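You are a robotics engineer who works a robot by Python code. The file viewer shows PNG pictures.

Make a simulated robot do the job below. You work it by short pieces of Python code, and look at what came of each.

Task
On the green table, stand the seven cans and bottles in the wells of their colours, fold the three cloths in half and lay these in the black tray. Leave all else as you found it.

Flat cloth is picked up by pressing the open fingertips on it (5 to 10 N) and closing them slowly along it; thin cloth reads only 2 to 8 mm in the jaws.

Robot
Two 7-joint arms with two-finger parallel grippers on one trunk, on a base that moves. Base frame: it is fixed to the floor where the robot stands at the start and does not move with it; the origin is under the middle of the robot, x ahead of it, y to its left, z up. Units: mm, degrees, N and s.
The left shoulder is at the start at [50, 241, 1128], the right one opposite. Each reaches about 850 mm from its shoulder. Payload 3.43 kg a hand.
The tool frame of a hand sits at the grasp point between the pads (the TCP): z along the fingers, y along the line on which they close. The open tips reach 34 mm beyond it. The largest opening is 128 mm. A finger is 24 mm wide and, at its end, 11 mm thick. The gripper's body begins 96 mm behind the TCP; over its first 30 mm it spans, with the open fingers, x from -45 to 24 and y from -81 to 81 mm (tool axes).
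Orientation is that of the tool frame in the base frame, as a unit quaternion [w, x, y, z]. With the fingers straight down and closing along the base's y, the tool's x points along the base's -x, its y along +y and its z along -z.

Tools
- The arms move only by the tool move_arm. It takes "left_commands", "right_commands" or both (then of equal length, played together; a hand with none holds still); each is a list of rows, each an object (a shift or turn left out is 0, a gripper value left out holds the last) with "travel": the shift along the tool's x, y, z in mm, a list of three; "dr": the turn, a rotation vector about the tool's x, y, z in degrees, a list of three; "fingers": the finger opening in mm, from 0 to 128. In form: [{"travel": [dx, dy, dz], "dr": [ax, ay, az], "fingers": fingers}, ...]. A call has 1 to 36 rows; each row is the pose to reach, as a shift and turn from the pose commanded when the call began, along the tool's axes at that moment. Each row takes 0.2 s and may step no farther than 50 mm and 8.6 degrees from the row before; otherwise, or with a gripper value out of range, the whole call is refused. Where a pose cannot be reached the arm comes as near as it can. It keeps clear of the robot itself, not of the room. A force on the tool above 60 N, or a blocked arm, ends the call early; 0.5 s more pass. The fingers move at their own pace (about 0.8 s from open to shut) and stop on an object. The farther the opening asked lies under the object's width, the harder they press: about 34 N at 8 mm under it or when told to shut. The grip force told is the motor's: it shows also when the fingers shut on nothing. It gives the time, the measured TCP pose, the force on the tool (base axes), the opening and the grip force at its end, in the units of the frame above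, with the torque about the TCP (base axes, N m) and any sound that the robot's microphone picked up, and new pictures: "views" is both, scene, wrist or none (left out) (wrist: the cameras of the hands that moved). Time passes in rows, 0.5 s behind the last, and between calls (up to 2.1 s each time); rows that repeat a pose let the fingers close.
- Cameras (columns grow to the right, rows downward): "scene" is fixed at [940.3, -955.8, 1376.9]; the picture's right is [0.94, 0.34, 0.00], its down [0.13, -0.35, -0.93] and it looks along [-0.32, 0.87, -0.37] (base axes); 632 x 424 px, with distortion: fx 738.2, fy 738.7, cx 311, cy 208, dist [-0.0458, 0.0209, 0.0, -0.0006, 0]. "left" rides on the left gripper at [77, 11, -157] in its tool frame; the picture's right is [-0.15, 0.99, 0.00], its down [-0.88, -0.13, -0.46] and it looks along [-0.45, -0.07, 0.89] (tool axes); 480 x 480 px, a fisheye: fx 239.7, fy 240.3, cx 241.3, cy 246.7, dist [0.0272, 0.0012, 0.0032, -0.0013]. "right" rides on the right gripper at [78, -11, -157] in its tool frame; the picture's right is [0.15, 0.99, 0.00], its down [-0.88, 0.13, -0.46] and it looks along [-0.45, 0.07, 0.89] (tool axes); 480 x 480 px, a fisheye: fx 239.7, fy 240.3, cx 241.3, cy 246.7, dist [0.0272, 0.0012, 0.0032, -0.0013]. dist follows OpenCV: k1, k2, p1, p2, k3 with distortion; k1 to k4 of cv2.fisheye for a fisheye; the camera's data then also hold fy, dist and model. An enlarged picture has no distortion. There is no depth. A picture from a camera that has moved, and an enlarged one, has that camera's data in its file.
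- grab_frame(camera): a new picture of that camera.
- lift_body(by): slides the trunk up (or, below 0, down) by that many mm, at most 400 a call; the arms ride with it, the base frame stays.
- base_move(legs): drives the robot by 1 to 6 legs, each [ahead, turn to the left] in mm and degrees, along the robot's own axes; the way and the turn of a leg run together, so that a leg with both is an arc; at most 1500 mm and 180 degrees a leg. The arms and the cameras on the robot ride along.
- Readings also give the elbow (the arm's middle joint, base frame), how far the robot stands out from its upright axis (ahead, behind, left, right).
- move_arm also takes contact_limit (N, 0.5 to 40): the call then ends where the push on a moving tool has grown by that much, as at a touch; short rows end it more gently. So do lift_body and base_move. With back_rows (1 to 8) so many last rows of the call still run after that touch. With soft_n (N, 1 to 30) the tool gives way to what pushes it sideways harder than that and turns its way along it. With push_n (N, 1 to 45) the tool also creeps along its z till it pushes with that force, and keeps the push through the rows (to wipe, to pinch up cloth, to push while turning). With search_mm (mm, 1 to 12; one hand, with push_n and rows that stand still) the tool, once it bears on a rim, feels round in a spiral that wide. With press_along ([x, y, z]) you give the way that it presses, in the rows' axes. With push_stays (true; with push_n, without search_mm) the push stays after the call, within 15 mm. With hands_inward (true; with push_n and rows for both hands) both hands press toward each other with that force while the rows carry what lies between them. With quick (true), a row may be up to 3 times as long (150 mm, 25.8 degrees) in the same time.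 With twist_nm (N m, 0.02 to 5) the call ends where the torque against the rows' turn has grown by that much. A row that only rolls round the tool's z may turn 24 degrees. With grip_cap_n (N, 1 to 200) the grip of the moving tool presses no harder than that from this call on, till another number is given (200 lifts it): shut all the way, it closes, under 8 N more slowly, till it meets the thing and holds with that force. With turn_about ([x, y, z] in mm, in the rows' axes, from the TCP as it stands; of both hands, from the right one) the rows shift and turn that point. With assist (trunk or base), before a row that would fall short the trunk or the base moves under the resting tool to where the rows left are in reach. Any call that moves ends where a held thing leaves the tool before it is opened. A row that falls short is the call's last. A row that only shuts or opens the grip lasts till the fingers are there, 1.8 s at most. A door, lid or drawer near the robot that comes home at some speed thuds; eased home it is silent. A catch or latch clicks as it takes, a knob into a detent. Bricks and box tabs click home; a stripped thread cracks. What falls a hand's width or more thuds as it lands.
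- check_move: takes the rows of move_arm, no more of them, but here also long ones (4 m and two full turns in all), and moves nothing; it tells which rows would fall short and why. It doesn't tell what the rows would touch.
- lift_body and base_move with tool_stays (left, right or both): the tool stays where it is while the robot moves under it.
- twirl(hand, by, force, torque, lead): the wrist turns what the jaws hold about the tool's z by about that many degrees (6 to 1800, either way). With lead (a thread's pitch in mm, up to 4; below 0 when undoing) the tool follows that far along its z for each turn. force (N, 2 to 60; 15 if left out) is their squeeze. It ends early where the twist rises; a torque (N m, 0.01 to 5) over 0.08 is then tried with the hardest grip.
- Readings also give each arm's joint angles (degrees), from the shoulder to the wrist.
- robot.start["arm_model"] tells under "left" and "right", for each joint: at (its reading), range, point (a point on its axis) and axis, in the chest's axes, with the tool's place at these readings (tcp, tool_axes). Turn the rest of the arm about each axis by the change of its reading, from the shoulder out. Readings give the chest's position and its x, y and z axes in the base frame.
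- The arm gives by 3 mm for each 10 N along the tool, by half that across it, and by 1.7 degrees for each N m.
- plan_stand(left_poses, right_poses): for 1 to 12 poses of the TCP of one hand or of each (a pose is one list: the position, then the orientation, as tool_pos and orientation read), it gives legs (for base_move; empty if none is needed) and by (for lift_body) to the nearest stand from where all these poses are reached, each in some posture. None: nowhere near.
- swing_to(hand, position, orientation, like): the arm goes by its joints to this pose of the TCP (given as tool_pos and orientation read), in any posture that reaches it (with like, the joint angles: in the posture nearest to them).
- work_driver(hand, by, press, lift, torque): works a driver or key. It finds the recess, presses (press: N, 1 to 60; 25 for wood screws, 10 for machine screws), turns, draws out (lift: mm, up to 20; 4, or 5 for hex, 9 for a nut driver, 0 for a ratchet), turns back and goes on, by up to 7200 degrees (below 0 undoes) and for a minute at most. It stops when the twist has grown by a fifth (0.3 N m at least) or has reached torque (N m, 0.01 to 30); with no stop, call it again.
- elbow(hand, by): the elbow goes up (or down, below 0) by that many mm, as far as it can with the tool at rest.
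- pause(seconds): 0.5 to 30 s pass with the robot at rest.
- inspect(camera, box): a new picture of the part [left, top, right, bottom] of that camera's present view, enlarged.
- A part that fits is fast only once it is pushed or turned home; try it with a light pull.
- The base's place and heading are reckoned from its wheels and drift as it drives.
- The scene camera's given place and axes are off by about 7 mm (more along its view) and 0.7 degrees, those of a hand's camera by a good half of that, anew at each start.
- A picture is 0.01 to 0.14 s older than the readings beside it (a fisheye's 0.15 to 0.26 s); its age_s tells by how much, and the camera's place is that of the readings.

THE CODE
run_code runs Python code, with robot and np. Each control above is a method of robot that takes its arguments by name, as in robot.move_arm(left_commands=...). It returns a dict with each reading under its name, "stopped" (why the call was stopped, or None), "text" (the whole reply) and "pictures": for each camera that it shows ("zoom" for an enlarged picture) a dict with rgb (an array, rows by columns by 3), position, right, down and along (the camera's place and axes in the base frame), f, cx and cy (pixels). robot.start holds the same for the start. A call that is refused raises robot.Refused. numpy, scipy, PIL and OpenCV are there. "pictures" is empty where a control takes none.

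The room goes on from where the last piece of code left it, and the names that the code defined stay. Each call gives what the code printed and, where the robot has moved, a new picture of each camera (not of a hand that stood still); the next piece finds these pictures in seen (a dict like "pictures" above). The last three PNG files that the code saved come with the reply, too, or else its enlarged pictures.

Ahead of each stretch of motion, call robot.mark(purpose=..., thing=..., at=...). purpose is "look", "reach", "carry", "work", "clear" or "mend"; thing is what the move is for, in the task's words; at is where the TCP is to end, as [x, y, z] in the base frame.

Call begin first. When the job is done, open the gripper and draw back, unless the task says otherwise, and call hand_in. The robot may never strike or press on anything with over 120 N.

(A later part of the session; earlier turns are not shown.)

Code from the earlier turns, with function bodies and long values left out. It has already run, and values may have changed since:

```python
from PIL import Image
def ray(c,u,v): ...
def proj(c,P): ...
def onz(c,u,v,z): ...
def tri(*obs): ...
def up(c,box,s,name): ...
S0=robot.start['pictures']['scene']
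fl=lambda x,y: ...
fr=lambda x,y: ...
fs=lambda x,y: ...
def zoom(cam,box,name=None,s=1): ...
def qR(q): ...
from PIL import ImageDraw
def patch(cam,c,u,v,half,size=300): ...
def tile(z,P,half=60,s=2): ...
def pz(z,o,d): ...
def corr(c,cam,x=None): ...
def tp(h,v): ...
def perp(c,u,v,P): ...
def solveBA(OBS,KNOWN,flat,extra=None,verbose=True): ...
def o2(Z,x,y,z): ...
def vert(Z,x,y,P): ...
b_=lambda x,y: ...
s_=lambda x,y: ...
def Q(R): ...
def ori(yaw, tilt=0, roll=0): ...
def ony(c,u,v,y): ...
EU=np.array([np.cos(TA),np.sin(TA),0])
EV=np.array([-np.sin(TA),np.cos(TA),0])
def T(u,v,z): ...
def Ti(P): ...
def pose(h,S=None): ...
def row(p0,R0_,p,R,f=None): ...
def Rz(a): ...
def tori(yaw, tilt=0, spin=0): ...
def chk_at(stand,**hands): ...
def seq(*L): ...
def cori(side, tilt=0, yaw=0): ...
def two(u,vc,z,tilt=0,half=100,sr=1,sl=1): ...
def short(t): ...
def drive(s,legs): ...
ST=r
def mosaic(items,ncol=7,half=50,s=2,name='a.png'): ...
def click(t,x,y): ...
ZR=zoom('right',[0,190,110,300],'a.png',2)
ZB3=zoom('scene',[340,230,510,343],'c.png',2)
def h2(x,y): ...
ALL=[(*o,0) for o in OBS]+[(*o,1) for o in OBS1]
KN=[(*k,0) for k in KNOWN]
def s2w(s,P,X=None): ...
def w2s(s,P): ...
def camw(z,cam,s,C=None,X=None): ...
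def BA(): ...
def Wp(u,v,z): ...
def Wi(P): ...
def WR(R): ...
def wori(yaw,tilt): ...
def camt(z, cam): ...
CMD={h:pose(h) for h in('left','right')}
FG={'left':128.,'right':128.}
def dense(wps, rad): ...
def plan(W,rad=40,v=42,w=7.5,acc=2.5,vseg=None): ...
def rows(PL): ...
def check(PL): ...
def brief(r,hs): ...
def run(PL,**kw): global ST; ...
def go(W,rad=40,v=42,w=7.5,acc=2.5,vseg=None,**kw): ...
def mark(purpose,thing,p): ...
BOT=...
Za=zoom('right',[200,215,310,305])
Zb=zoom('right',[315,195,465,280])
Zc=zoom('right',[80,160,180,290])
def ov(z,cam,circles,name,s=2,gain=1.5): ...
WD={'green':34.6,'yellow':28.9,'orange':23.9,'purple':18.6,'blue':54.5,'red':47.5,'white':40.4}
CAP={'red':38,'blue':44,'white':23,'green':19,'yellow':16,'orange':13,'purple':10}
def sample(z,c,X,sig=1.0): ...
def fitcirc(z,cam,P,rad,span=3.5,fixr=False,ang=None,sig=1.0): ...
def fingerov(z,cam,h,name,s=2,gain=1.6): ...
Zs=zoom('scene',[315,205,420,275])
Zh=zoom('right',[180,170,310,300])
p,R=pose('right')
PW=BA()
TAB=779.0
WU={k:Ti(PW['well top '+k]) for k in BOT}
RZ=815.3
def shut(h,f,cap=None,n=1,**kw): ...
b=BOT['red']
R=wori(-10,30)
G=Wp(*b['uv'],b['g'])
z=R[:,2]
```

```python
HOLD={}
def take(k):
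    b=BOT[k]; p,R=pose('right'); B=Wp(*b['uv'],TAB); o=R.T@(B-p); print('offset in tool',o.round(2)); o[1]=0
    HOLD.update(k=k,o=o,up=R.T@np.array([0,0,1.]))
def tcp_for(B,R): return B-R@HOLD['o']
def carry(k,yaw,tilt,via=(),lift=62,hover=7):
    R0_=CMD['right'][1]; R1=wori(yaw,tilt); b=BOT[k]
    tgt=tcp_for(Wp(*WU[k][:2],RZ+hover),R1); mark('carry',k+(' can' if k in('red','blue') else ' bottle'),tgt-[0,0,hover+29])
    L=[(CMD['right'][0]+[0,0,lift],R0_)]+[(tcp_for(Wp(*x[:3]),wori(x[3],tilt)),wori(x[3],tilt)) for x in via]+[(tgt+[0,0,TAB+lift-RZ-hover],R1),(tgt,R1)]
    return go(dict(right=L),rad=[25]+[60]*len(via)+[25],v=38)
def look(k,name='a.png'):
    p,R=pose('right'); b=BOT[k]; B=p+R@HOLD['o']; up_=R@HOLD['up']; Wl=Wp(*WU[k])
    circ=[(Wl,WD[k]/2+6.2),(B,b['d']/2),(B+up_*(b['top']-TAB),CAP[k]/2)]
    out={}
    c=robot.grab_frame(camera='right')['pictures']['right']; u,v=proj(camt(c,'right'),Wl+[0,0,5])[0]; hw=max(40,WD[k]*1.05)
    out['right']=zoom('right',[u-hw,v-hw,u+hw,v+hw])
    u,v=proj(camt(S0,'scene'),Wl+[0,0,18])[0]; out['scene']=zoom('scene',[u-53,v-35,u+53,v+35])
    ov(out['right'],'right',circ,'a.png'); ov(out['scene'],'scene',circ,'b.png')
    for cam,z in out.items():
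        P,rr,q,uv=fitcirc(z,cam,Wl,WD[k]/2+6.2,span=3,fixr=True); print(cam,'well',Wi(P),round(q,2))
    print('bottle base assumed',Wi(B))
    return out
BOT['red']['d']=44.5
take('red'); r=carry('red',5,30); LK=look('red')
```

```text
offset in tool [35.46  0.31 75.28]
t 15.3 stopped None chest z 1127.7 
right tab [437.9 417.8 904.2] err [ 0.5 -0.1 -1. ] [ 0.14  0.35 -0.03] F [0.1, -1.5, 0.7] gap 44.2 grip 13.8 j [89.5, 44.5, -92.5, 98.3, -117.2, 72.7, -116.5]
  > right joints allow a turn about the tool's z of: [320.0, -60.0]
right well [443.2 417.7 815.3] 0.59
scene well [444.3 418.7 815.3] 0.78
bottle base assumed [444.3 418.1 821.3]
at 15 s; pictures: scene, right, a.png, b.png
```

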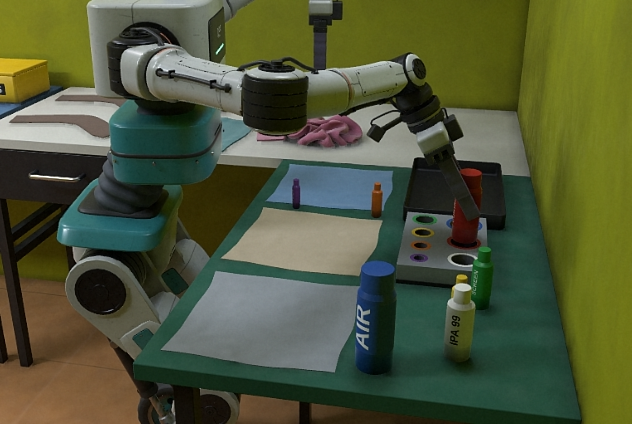

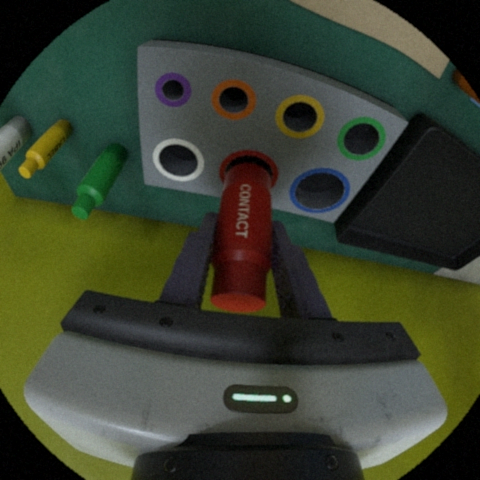

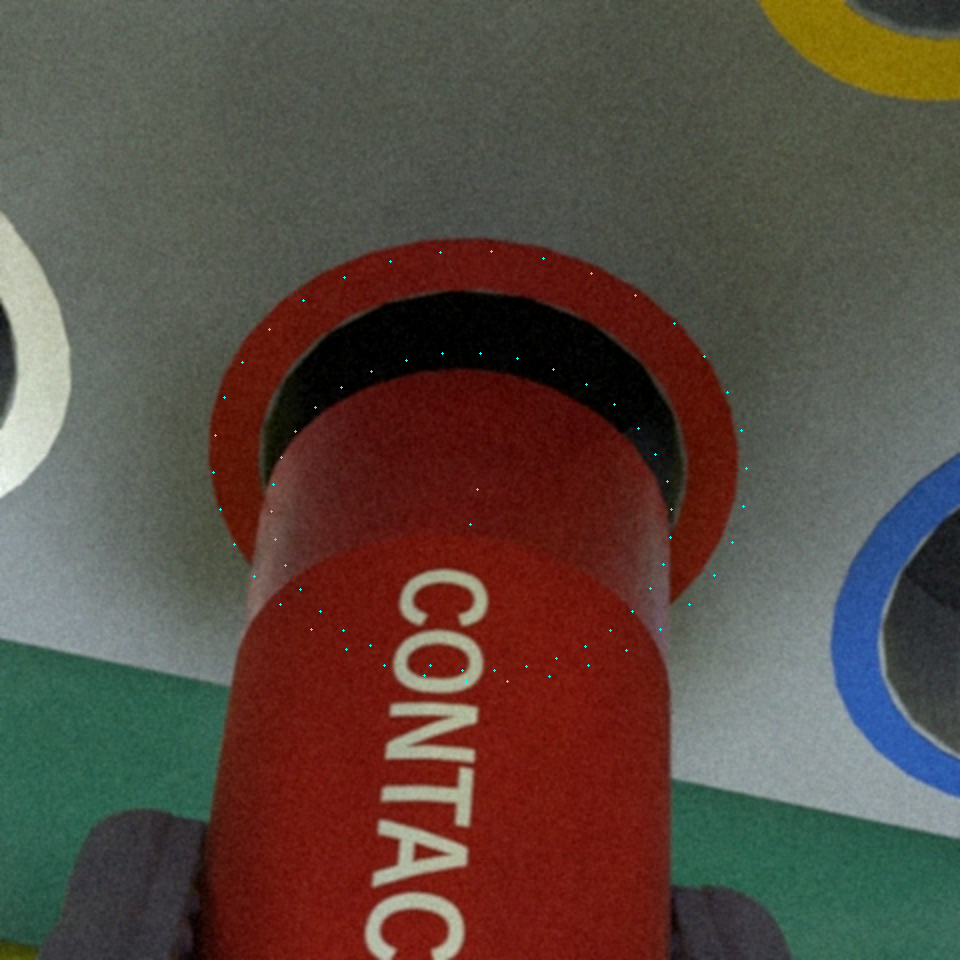

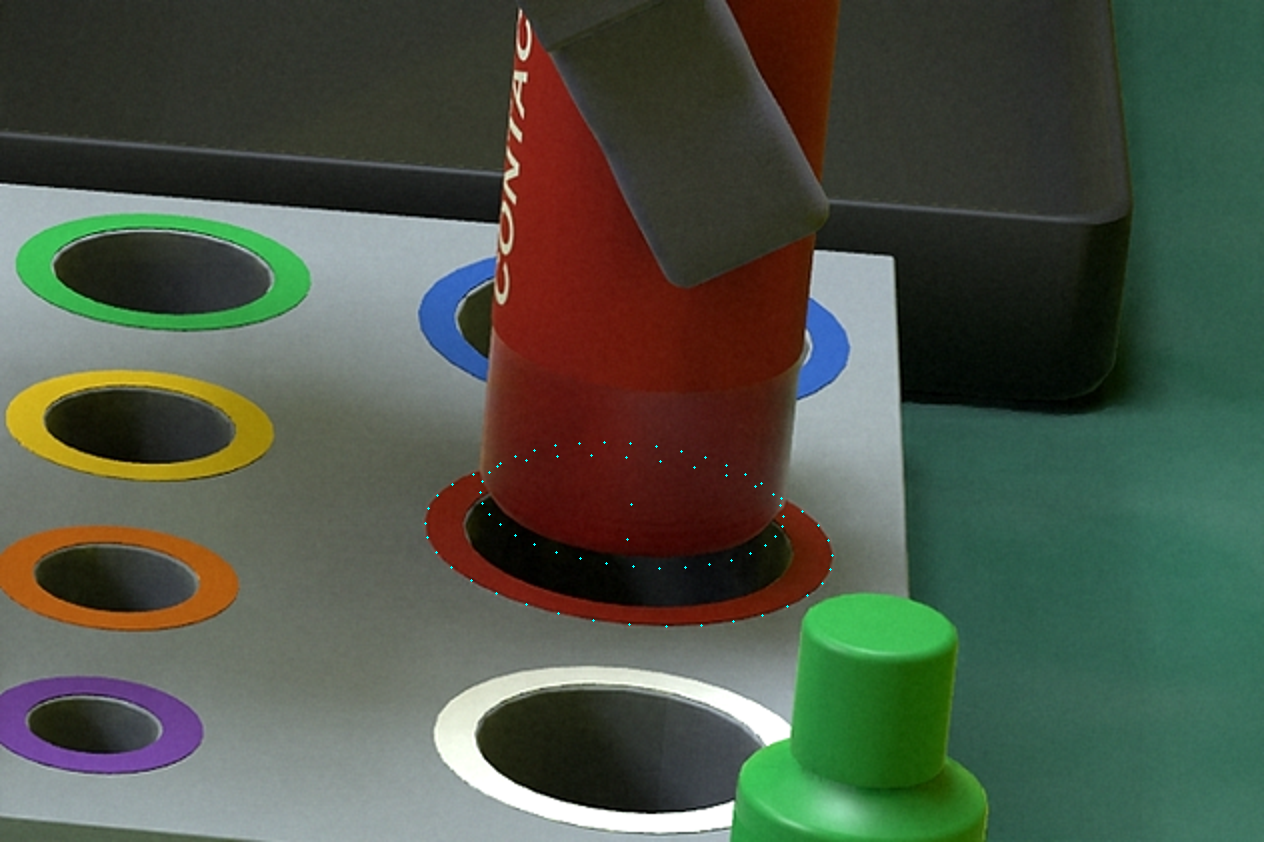

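```python
def lower(k,du=0,dv=0,zb=783,lim=6):
    p,R=CMD['right']; pm,Rm=pose('right'); B=pm+Rm@HOLD['o']; d=du*EU+dv*EV
    h=Wi(B)[2]
    L=[(p+d+[0,0,-(h-RZ-2)],R),(p+d+[0,0,zb-h],R)]
    r=go(dict(right=L),rad=0,v=8,acc=1,contact_limit=lim)
    pm,Rm=pose('right'); print('base now',Wi(pm+Rm@HOLD['o'])); return r
r=lower('red',du=-0.4,dv=0.2,zb=780)
```

```text
t 17.8 stopped stopped in row 7 (right hand): the force on the tool changed by as much as was asked; the commanded pose now lies on the row's line, as far along as the tool got chest z 1128.3 
right tab [437.5 417.3 869.8] err [0. 0. 0.] [0. 0. 0.] F [-1.0, -1.7, 1.7] gap 44.2 grip 14.1 j [86.8, 44.3, -95.3, 97.8, -120.8, 68.7, -114.2]
  > right joints allow a turn about the tool's z of: [320.0, -60.0]
  > stopped in row 7 (right hand): the force on the tool changed by as much as was asked; the commanded pose now lies on the row's line, as far along as the tool got
base now [444.6 417.9 786.9]
at 18 s; pictures: scene, right
```

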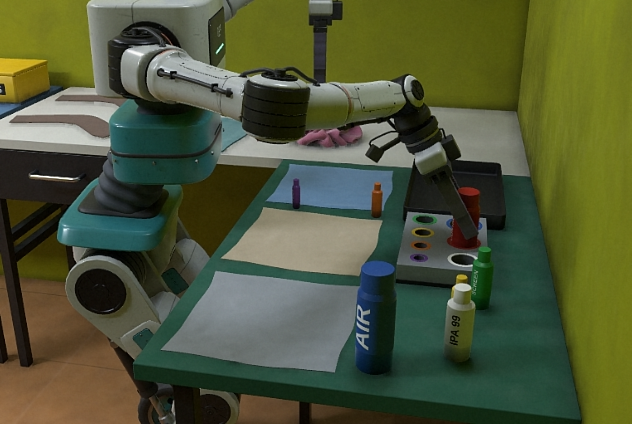

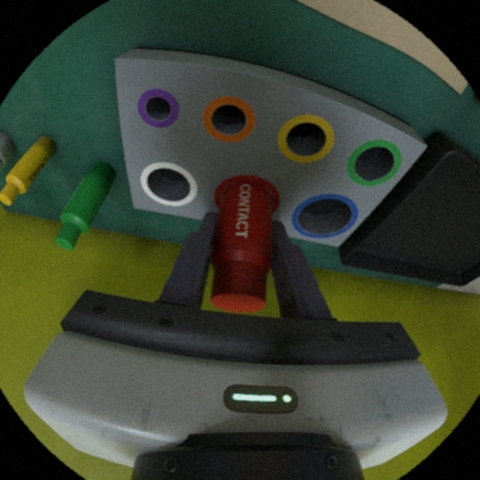

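```python
def nm(k): return k+(' can' if k in('red','blue') else ' bottle')
def release(k,extra=11):
    p,R=CMD['right']; mark('clear',nm(k),p-90*R[:,2])
    return shut('right',BOT[k]['d']+extra)
def approach(k,yaw,tilt,back=95,via=(),dz=14,pre=150,op=22,rad=None):
    p,R0_=CMD['right']; b=BOT[k]; R=wori(yaw,tilt); G=Wp(*b['uv'],b['g']); z=R[:,2]
    mark('reach',nm(k),G-dz*z)
    L=[(p-back*R0_[:,2],R0_,FG['right'])]+[(Wp(*x[:3]),wori(x[3],x[4]),None) for x in via]+[(G-pre*z,R,b['d']+op+4),(G-dz*z,R,b['d']+op)]
    return go(dict(right=L),rad=rad or [25]+[60]*len(via)+[45],vseg=[36]+[44]*(len(via)+1)+[32])
def lookb(k):
    b=BOT[k]; P=Wp(*b['uv'],b['top']); B=Wp(*b['uv'],TAB)
    c=robot.grab_frame(camera='right')['pictures']['right']; u,v=proj(camt(c,'right'),(P+B)/2)[0]
    z=zoom('right',[u-85,v-80,u+85,v+90]); ov(z,'right',[(P,CAP[k]/2),(B,b['d']/2)],'a.png')
    Pf,rr,q,uv=fitcirc(z,'right',P,CAP[k]/2,span=2.5); print('top',Wi(Pf),'map',Wi(P),round(2*rr,1),round(q,2))
    return z
release('red'); r=approach('blue',-20,30); z=lookb('blue')
```

```text
t 18.8 stopped None chest z 1128.4 
right tab [437.3 418.1 869.3] err [-0.4  0.7 -0.5] [-0.01  0.11  0.  ] F [-1.1, -0.8, 0.6] gap 55.2 grip 0.0 j [86.7, 44.1, -95.3, 97.8, -120.9, 68.7, -114.0]
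  > right joints allow a turn about the tool's z of: [320.0, -60.0]
t 22.7 stopped None chest z 1129.3 
right tab [320.1  66.6 879.5] err [-0.   0.6 -0.6] [ 0.01  0.19 -0.16] F [-1.1, -2.2, 2.1] gap 72.2 grip 0.1 j [91.2, 98.3, -99.5, 113.4, -116.9, 62.6, -127.6]
  > right joints allow a turn about the tool's z of: [300.0, -40.0]
top [325.6  63.6 929.1] map [326.6  63.6 929.1] 44.2 0.53
at 23 s; pictures: scene, right, a.png
```

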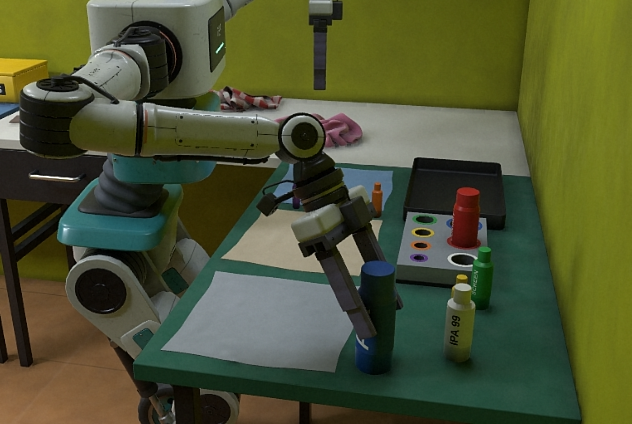

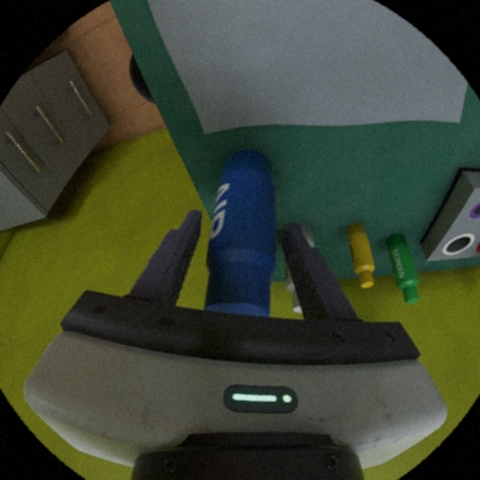

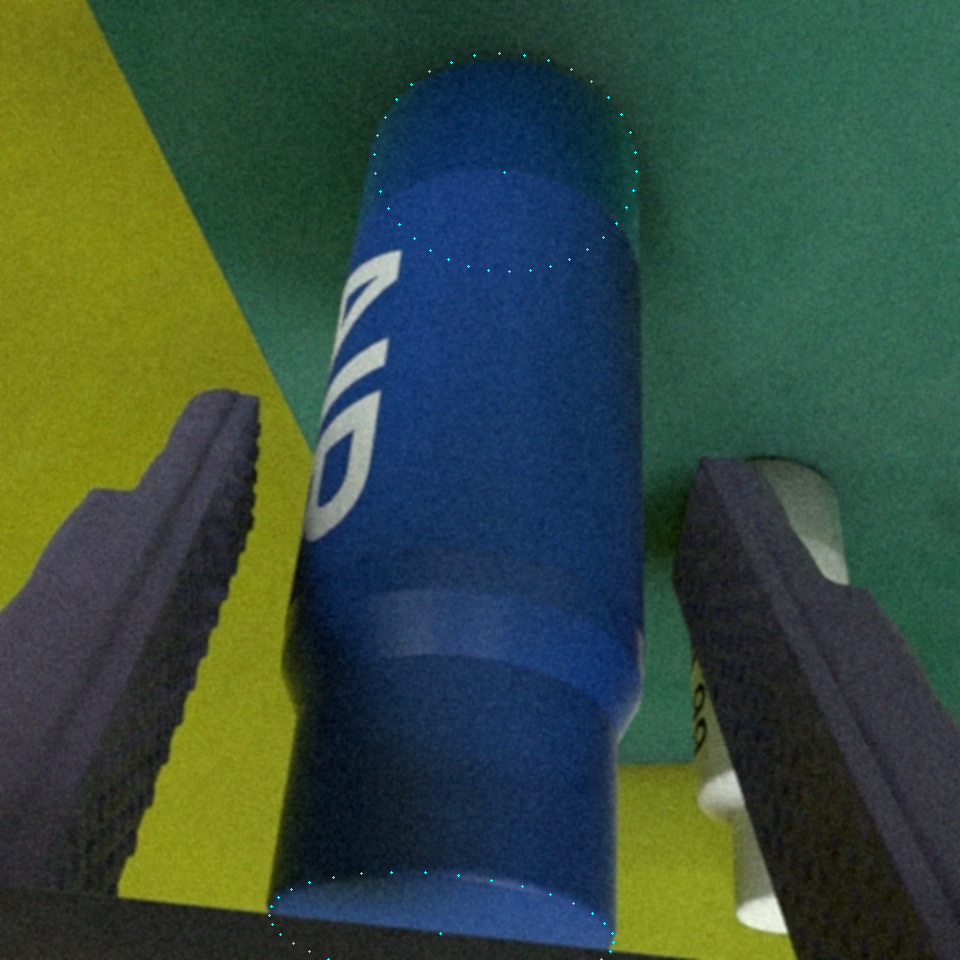

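```python
r=shut('right',0,18); take('blue')
r=carry('blue',5,30,via=[(355,490,841,5)]); LK=look('blue')
```

```text
t 24.3 stopped None chest z 1129.3 
right tab [320.1  66.5 879.7] err [-0.   0.5 -0.4] [-0.07  0.2  -0.02] F [-1.5, -2.3, 2.0] gap 51.4 grip 16.9 j [91.2, 98.4, -99.5, 113.4, -116.9, 62.6, -127.6]
  > right joints allow a turn about the tool's z of: [300.0, -40.0]
offset in tool [43.86 -0.62 90.96]
t 28.5 stopped None chest z 1129.8 
right tab [437.1 497.5 922.1] err [-0.1  0.3 -0.9] [-0.22  0.09 -0.17] F [-1.2, -1.5, -0.9] gap 51.4 grip 16.7 j [92.5, 31.7, -93.8, 91.9, -115.7, 75.4, -110.9]
  > right joints allow a turn about the tool's z of: [310.0, -60.0]
right well [445.2 496.2 815.3] 0.78
scene well [444.5 497.5 815.3] 0.58
bottle base assumed [444.4 498.4 821.4]
at 29 s; pictures: scene, right, a.png, b.png
```

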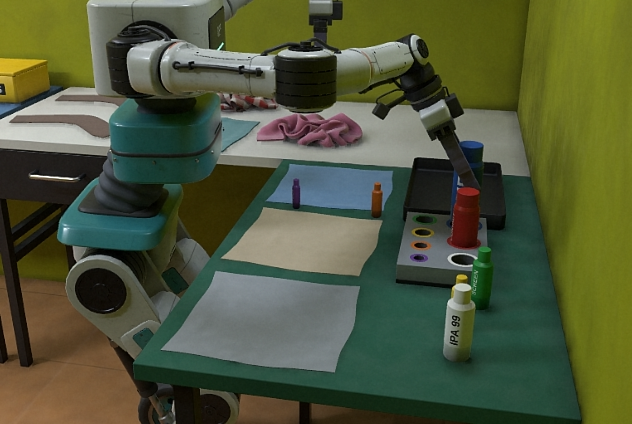

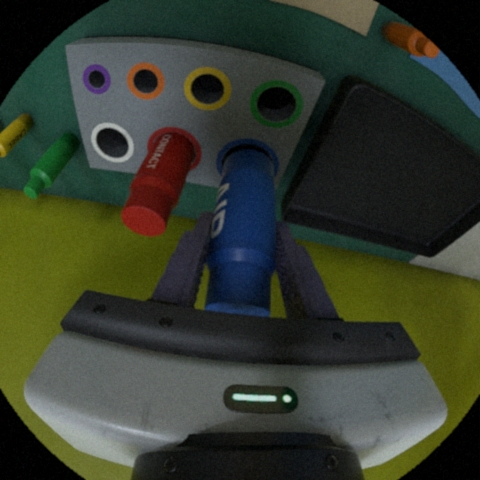

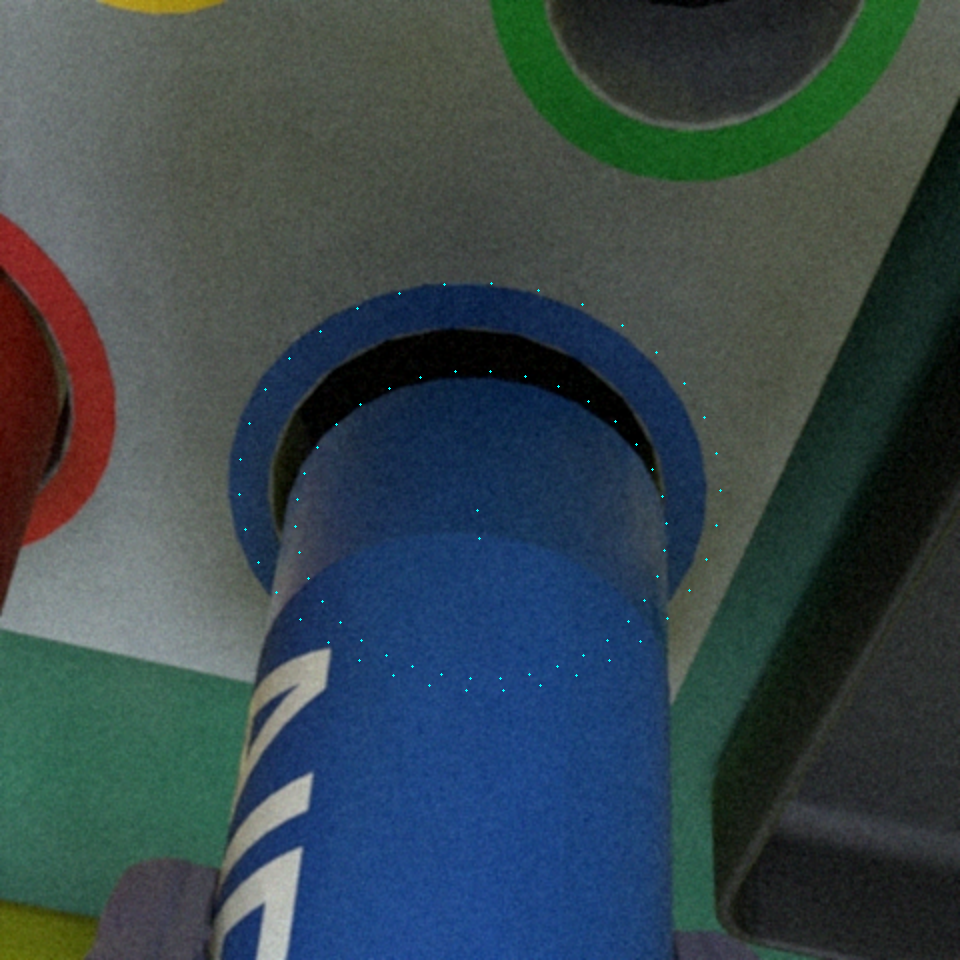

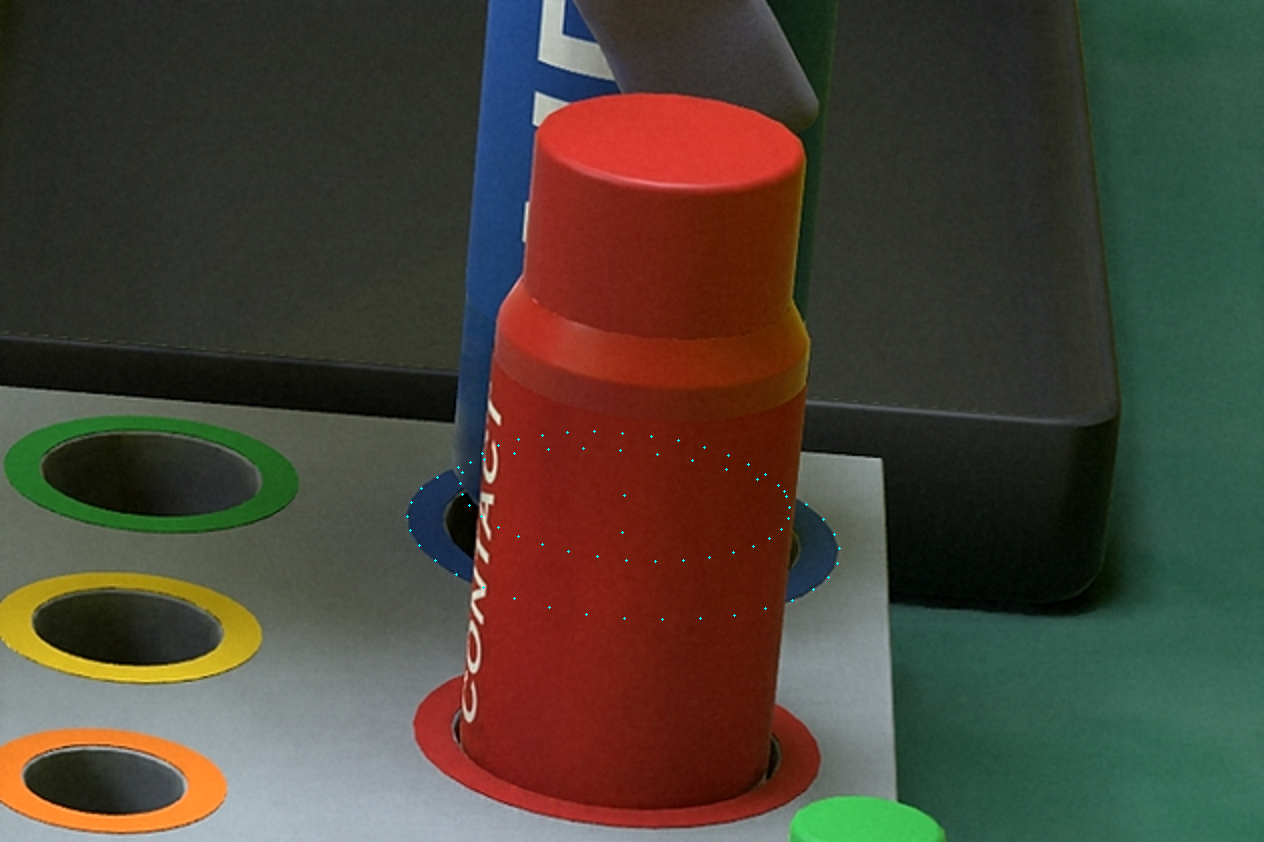

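```python
r=lower('blue',du=0.3,dv=-1.3,zb=782)
```

```text
t 31.0 stopped stopped in row 6 (right hand): the force on the tool changed by as much as was asked; the commanded pose now lies on the row's line, as far along as the tool got chest z 1129.8 
right tab [437.  496.2 887.7] err [0. 0. 0.] [0. 0. 0.] F [0.2, -1.3, 1.5] gap 51.4 grip 16.7 j [89.2, 31.6, -95.6, 91.7, -119.1, 72.4, -109.2]
  > right joints allow a turn about the tool's z of: [310.0, -70.0]
  > stopped in row 6 (right hand): the force on the tool changed by as much as was asked; the commanded pose now lies on the row's line, as far along as the tool got
base now [444.3 497.1 787. ]
at 31 s; pictures: scene, right
```

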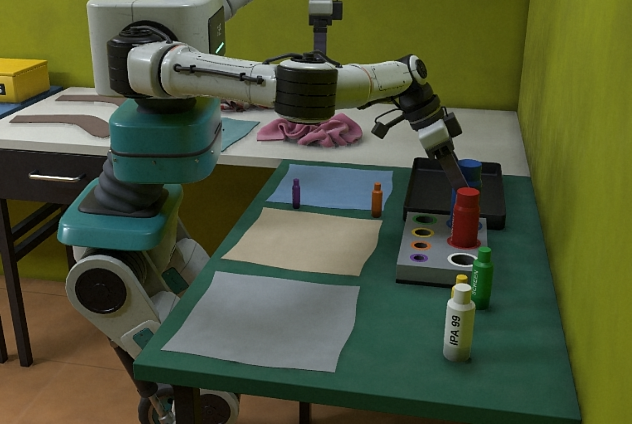

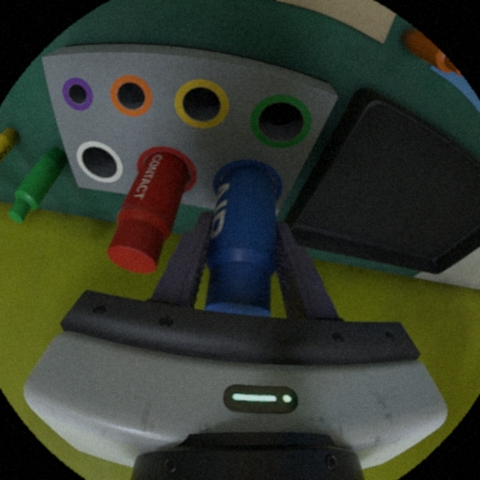

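```python
release('blue',10); r=approach('green',0,30,back=105,op=20); z=lookb('green')
```

```text
t 31.5 stopped None chest z 1129.8 
right tab [437.  496.2 887.6] err [ 0.   0.  -0.1] [ 0.01 -0.14 -0.02] F [0.3, -1.1, 1.3] gap 61.4 grip 0.0 j [89.2, 31.6, -95.6, 91.7, -119.1, 72.4, -109.2]
  > right joints allow a turn about the tool's z of: [310.0, -70.0]
t 35.0 stopped None chest z 1130.2 
right tab [463.9 258.4 849.8] err [-0.8 -0.5 -0.3] [-0.03 -0.    0.14] F [-1.2, -0.8, 0.8] gap 51.4 grip 0.0 j [84.5, 61.2, -96.1, 92.5, -116.3, 58.0, -129.6]
  > right joints allow a turn about the tool's z of: [310.0, -40.0]
top [471.3 258.  879. ] map [471.8 258.8 879. ] 19.5 0.69
at 35 s; pictures: scene, right, a.png
```

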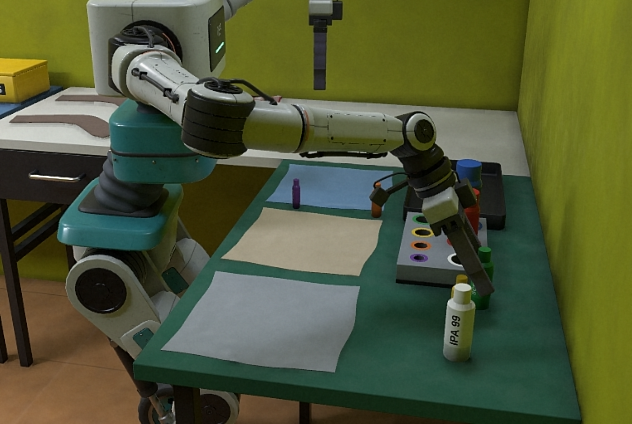

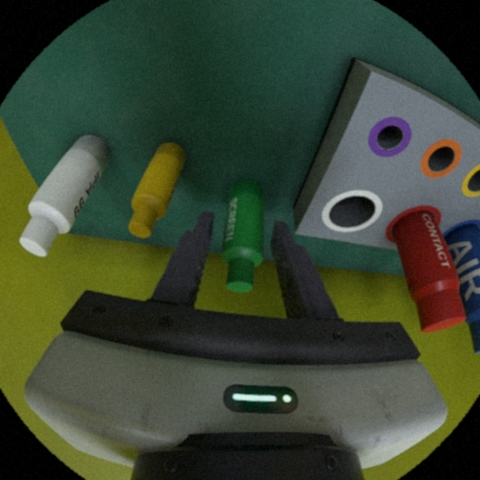

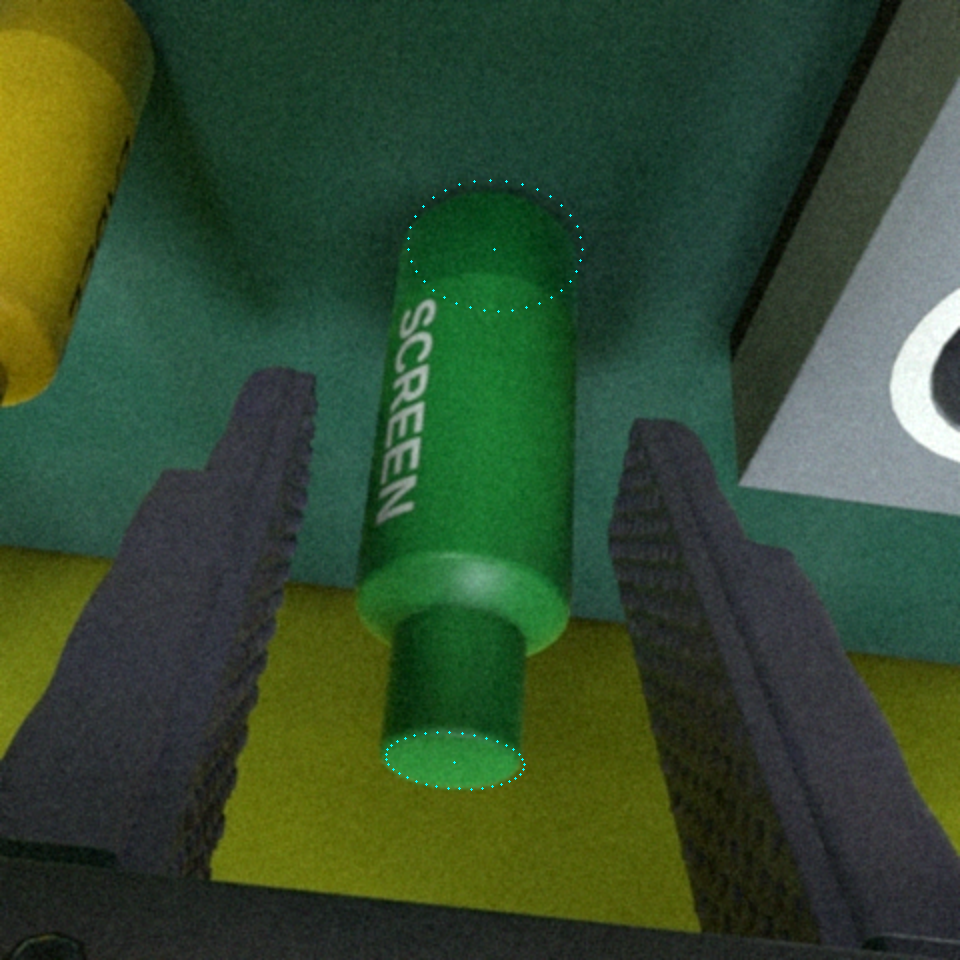

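```python
def silh(z,cam,B,up_,rad,hs,span=3):
    c=camt(z,cam); out=[]
    for h in hs:
        P=B+up_*h; d=P-c['position']; d-=up_*(d@up_); D=np.linalg.norm(d); e=np.cross(up_,d/D)
        rr=rad*D/np.sqrt(D*D-rad*rad); t=np.arange(-span,span+.01,.1); E=[]
        for sg in(-1,1):
            X=P+e*(sg*rr+t)[None,:,None]+up_*np.linspace(-1.5,1.5,7)[:,None,None]
            V=sample(z,c,X).mean(0); g=np.linalg.norm(V[4:]-V[:-4],axis=1); E.append(t[2:-2][np.nan_to_num(g).argmax()])
        out.append((h,round((E[0]+E[1])/2,2),round(E[1]-E[0],2)))
    return out,np.array([e@EU,e@EV]).round(2)
def look(k):
    p,R=pose('right'); b=BOT[k]; B=p+R@HOLD['o']; up_=R@HOLD['up']; Wl=Wp(*WU[k]); out={}
    c=robot.grab_frame(camera='right')['pictures']['right']; u,v=proj(camt(c,'right'),Wl+[0,0,8])[0]; hw=max(40,WD[k]*1.05)
    out['right']=zoom('right',[u-hw,v-hw,u+hw,v+hw])
    u,v=proj(camt(S0,'scene'),Wl+[0,0,18])[0]; out['scene']=zoom('scene',[u-53,v-35,u+53,v+35])
    print('bottle base assumed',Wi(B))
    for cam,z in out.items():
        P,rr,q,uv=fitcirc(z,cam,Wl,WD[k]/2+6.2,span=3,fixr=True); print(cam,'well',Wi(P),round(q,2),'silhouette (h, shift, width err), along',silh(z,cam,B,up_,b['d']/2,(4,8,12,16,20)))
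        ov(z,cam,[(P,WD[k]/2+6.2),(B,b['d']/2),(B+up_*(b['top']-TAB),CAP[k]/2)],'a.png' if cam=='right' else 'b.png')
    return out
r=shut('right',0,12); take('green')
r=carry('green',8,30,via=[(366,345,841,4)]); LK=look('green')
```

```text
t 37.2 stopped None chest z 1130.2 
right tab [463.9 258.5 849.7] err [-0.8 -0.4 -0.4] [-0.03 -0.11  0.14] F [-1.0, -0.8, 0.6] gap 30.8 grip 9.7 j [84.5, 61.2, -96.1, 92.4, -116.3, 58.0, -129.5]
  > right joints allow a turn about the tool's z of: [310.0, -40.0]
offset in tool [28.67  0.18 65.14]
t 40.0 stopped None chest z 1129.3 
right tab [362.6 505.5 892.4] err [-0.1  0.1 -0.6] [0.33 0.15 0.29] F [-0.6, -1.7, 0.7] gap 30.7 grip 9.8 j [89.1, 34.7, -94.7, 108.4, -121.9, 79.2, -99.8]
  > right joints allow a turn about the tool's z of: [310.0, -80.0]
bottle base assumed [370.1 506.3 821.7]
right well [370.8 504.8 815.3] 0.8 silhouette (h, shift, width err), along ([(4, np.float64(-0.6), np.float64(0.2)), (8, np.float64(-0.65), np.float64(0.1)), (12, np.float64(0.3), np.float64(-2.0)), (16, np.float64(-0.35), np.float64(-0.5)), (20, np.float64(0.3), np.float64(-1.6))], array([-0.23,  0.97]))
scene well [370.4 505.9 815.3] 0.78 silhouette (h, shift, width err), along ([(4, np.float64(0.35), np.float64(-0.9)), (8, np.float64(0.35), np.float64(0.7)), (12, np.float64(0.35), np.float64(0.7)), (16, np.float64(0.7), np.float64(0.0)), (20, np.float64(0.7), np.float64(0.0))], array([-1.  , -0.04]))
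at 40 s; pictures: scene, right, a.png, b.png
```

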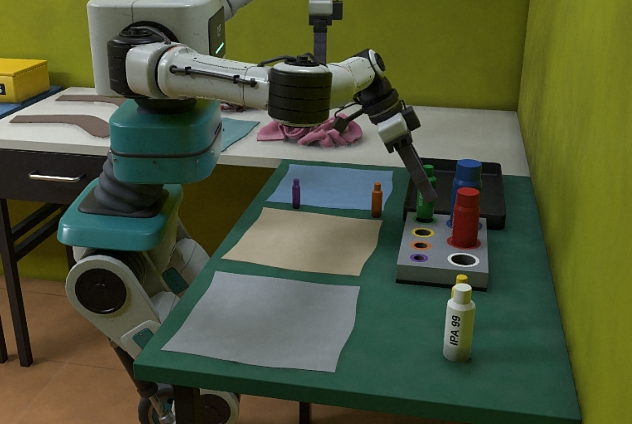

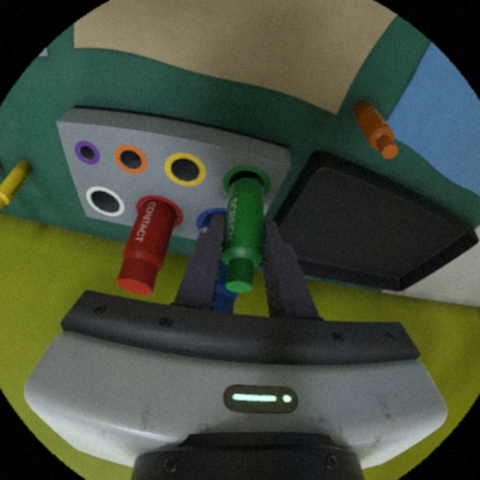

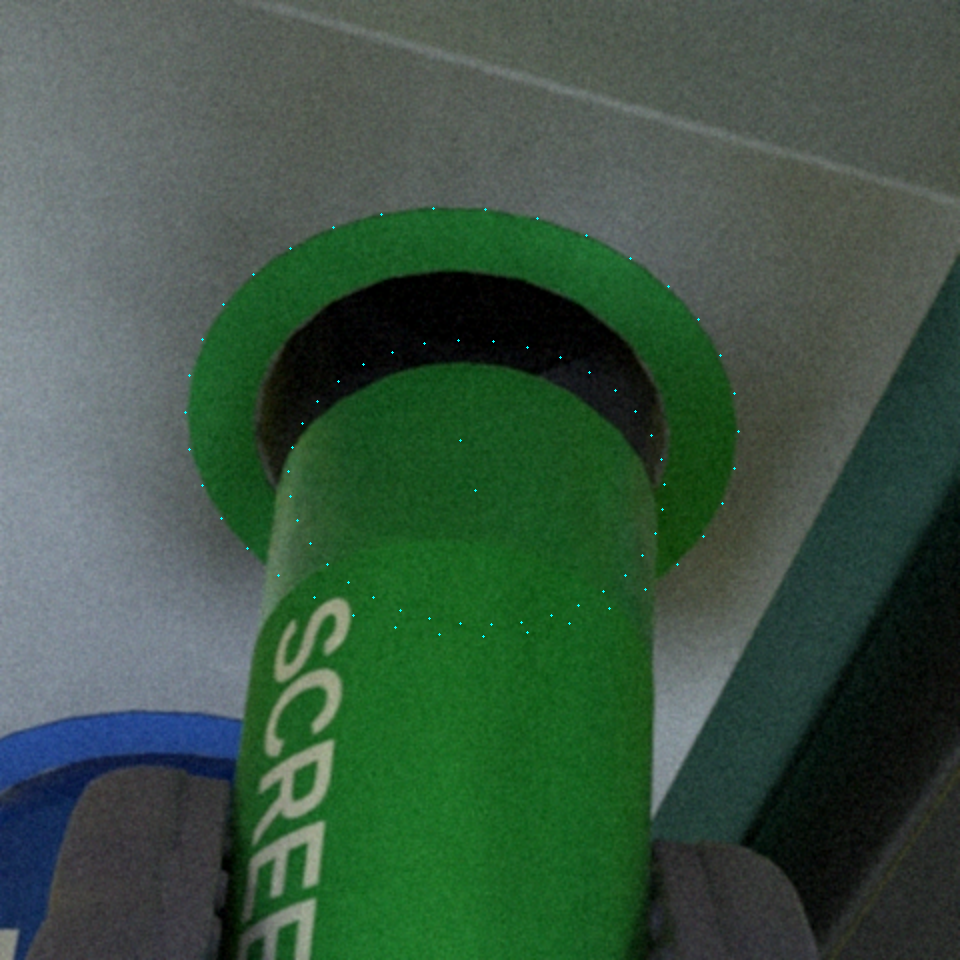

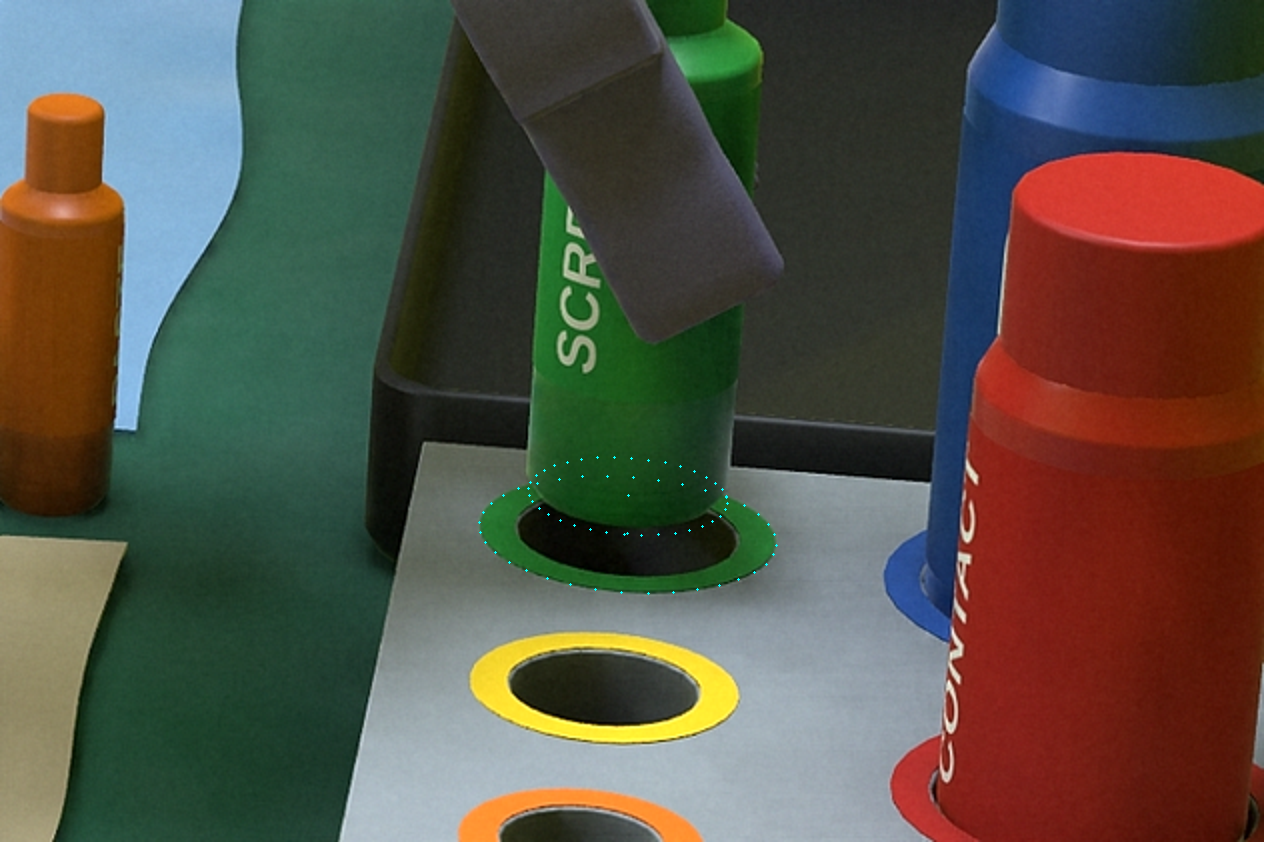

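```python
def seated():
    pm,Rm=pose('right'); return Wi(pm+Rm@HOLD['o'])[2]<789
r=lower('green',du=0.5,dv=-0.9,zb=782)
if seated():
    BOT['yellow']['g']=834
    release('green',10); r=approach('yellow',0,30,back=95,op=20,dz=20,pre=135); z=lookb('yellow')
```

```text
t 42.5 stopped stopped in row 6 (right hand): the force on the tool changed by as much as was asked; the commanded pose now lies on the row's line, as far along as the tool got chest z 1129.2 
right tab [363.1 504.4 857.6] err [0. 0. 0.] [0. 0. 0.] F [-1.0, -0.9, 1.8] gap 30.7 grip 10.2 j [85.5, 34.5, -96.9, 107.4, -126.3, 76.3, -98.4]
  > right joints allow a turn about the tool's z of: [310.0, -90.0]
  > stopped in row 6 (right hand): the force on the tool changed by as much as was asked; the commanded pose now lies on the row's line, as far along as the tool got
base now [370.6 505.2 786.9]
t 43.2 stopped None chest z 1129.2 
right tab [363.  504.4 857.5] err [-0.1  0.  -0.1] [0. 0. 0.] F [-1.1, -0.7, 1.3] gap 41.7 grip 0.2 j [85.5, 34.5, -96.9, 107.4, -126.3, 76.3, -98.4]
  > right joints allow a turn about the tool's z of: [310.0, -90.0]
t 46.8 stopped None chest z 1129.5 
right tab [430.9 188.9 850.2] err [ 1.5  0.5 -1.1] [-0.41  0.1  -0.35] F [-1.2, -1.8, 0.3] gap 47.7 grip 0.0 j [84.6, 73.4, -96.7, 97.3, -112.8, 54.4, -138.1]
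  > right joints allow a turn about the tool's z of: [310.0, -30.0]
top [437.4 188.3 863.9] map [439.3 188.7 863.9] 15.9 0.8
at 47 s; pictures: scene, right, a.png
```

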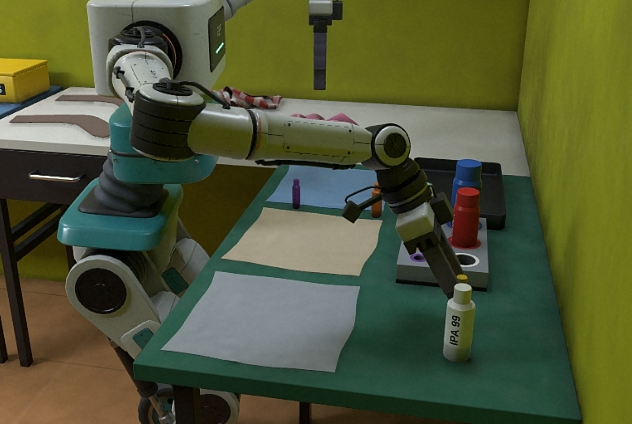

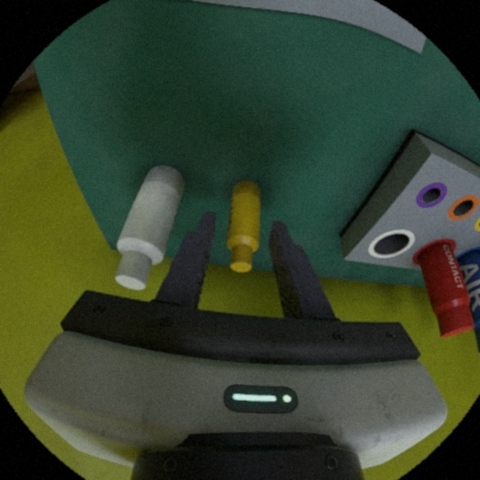

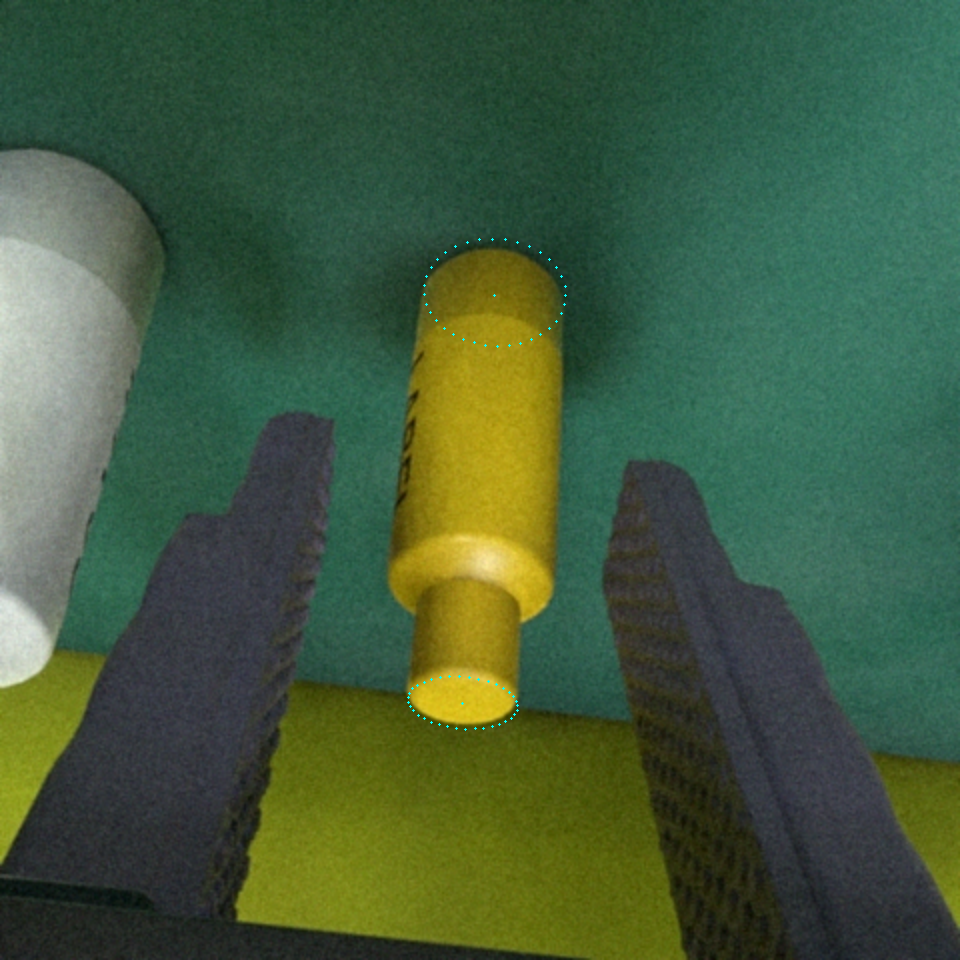

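```python
r=shut('right',0,12); take('yellow')
r=carry('yellow',0,30,via=[(368,340,841,0)]); LK=look('yellow')
```

```text
t 48.9 stopped None chest z 1129.5 
right tab [430.4 189.4 850.3] err [ 1.   0.9 -1. ] [-0.4  -0.15 -0.36] F [0.1, -2.6, 0.7] gap 25.0 grip 9.2 j [84.4, 73.7, -96.7, 97.7, -113.4, 54.1, -137.6]
  > right joints allow a turn about the tool's z of: [310.0, -30.0]
offset in tool [28.18 -1.   66.12]
t 51.8 stopped None chest z 1130.1 
right tab [361.9 446.1 892.9] err [ 0.2  0.6 -0.7] [-0.4  -0.15 -0.36] F [0.1, -1.1, 1.4] gap 25.0 grip 10.5 j [88.2, 43.4, -94.1, 113.6, -123.3, 81.0, -96.5]
  > right joints allow a turn about the tool's z of: [310.0, -80.0]
bottle base assumed [370.8 446.4 821.6]
right well [370.1 444.5 815.3] 0.66 silhouette (h, shift, width err), along ([(4, np.float64(-0.95), np.float64(0.1)), (8, np.float64(-0.95), np.float64(0.1)), (12, np.float64(-0.95), np.float64(0.1)), (16, np.float64(-0.9), np.float64(0.2)), (20, np.float64(-0.9), np.float64(0.4))], array([-0.11,  0.99]))
scene well [370.3 445.  815.3] 0.66 silhouette (h, shift, width err), along ([(4, np.float64(1.15), np.float64(-0.7)), (8, np.float64(1.1), np.float64(-0.4)), (12, np.float64(0.75), np.float64(0.3)), (16, np.float64(0.75), np.float64(0.3)), (20, np.float64(0.75), np.float64(0.5))], array([-1.  , -0.04]))
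at 52 s; pictures: scene, right, a.png, b.png
```

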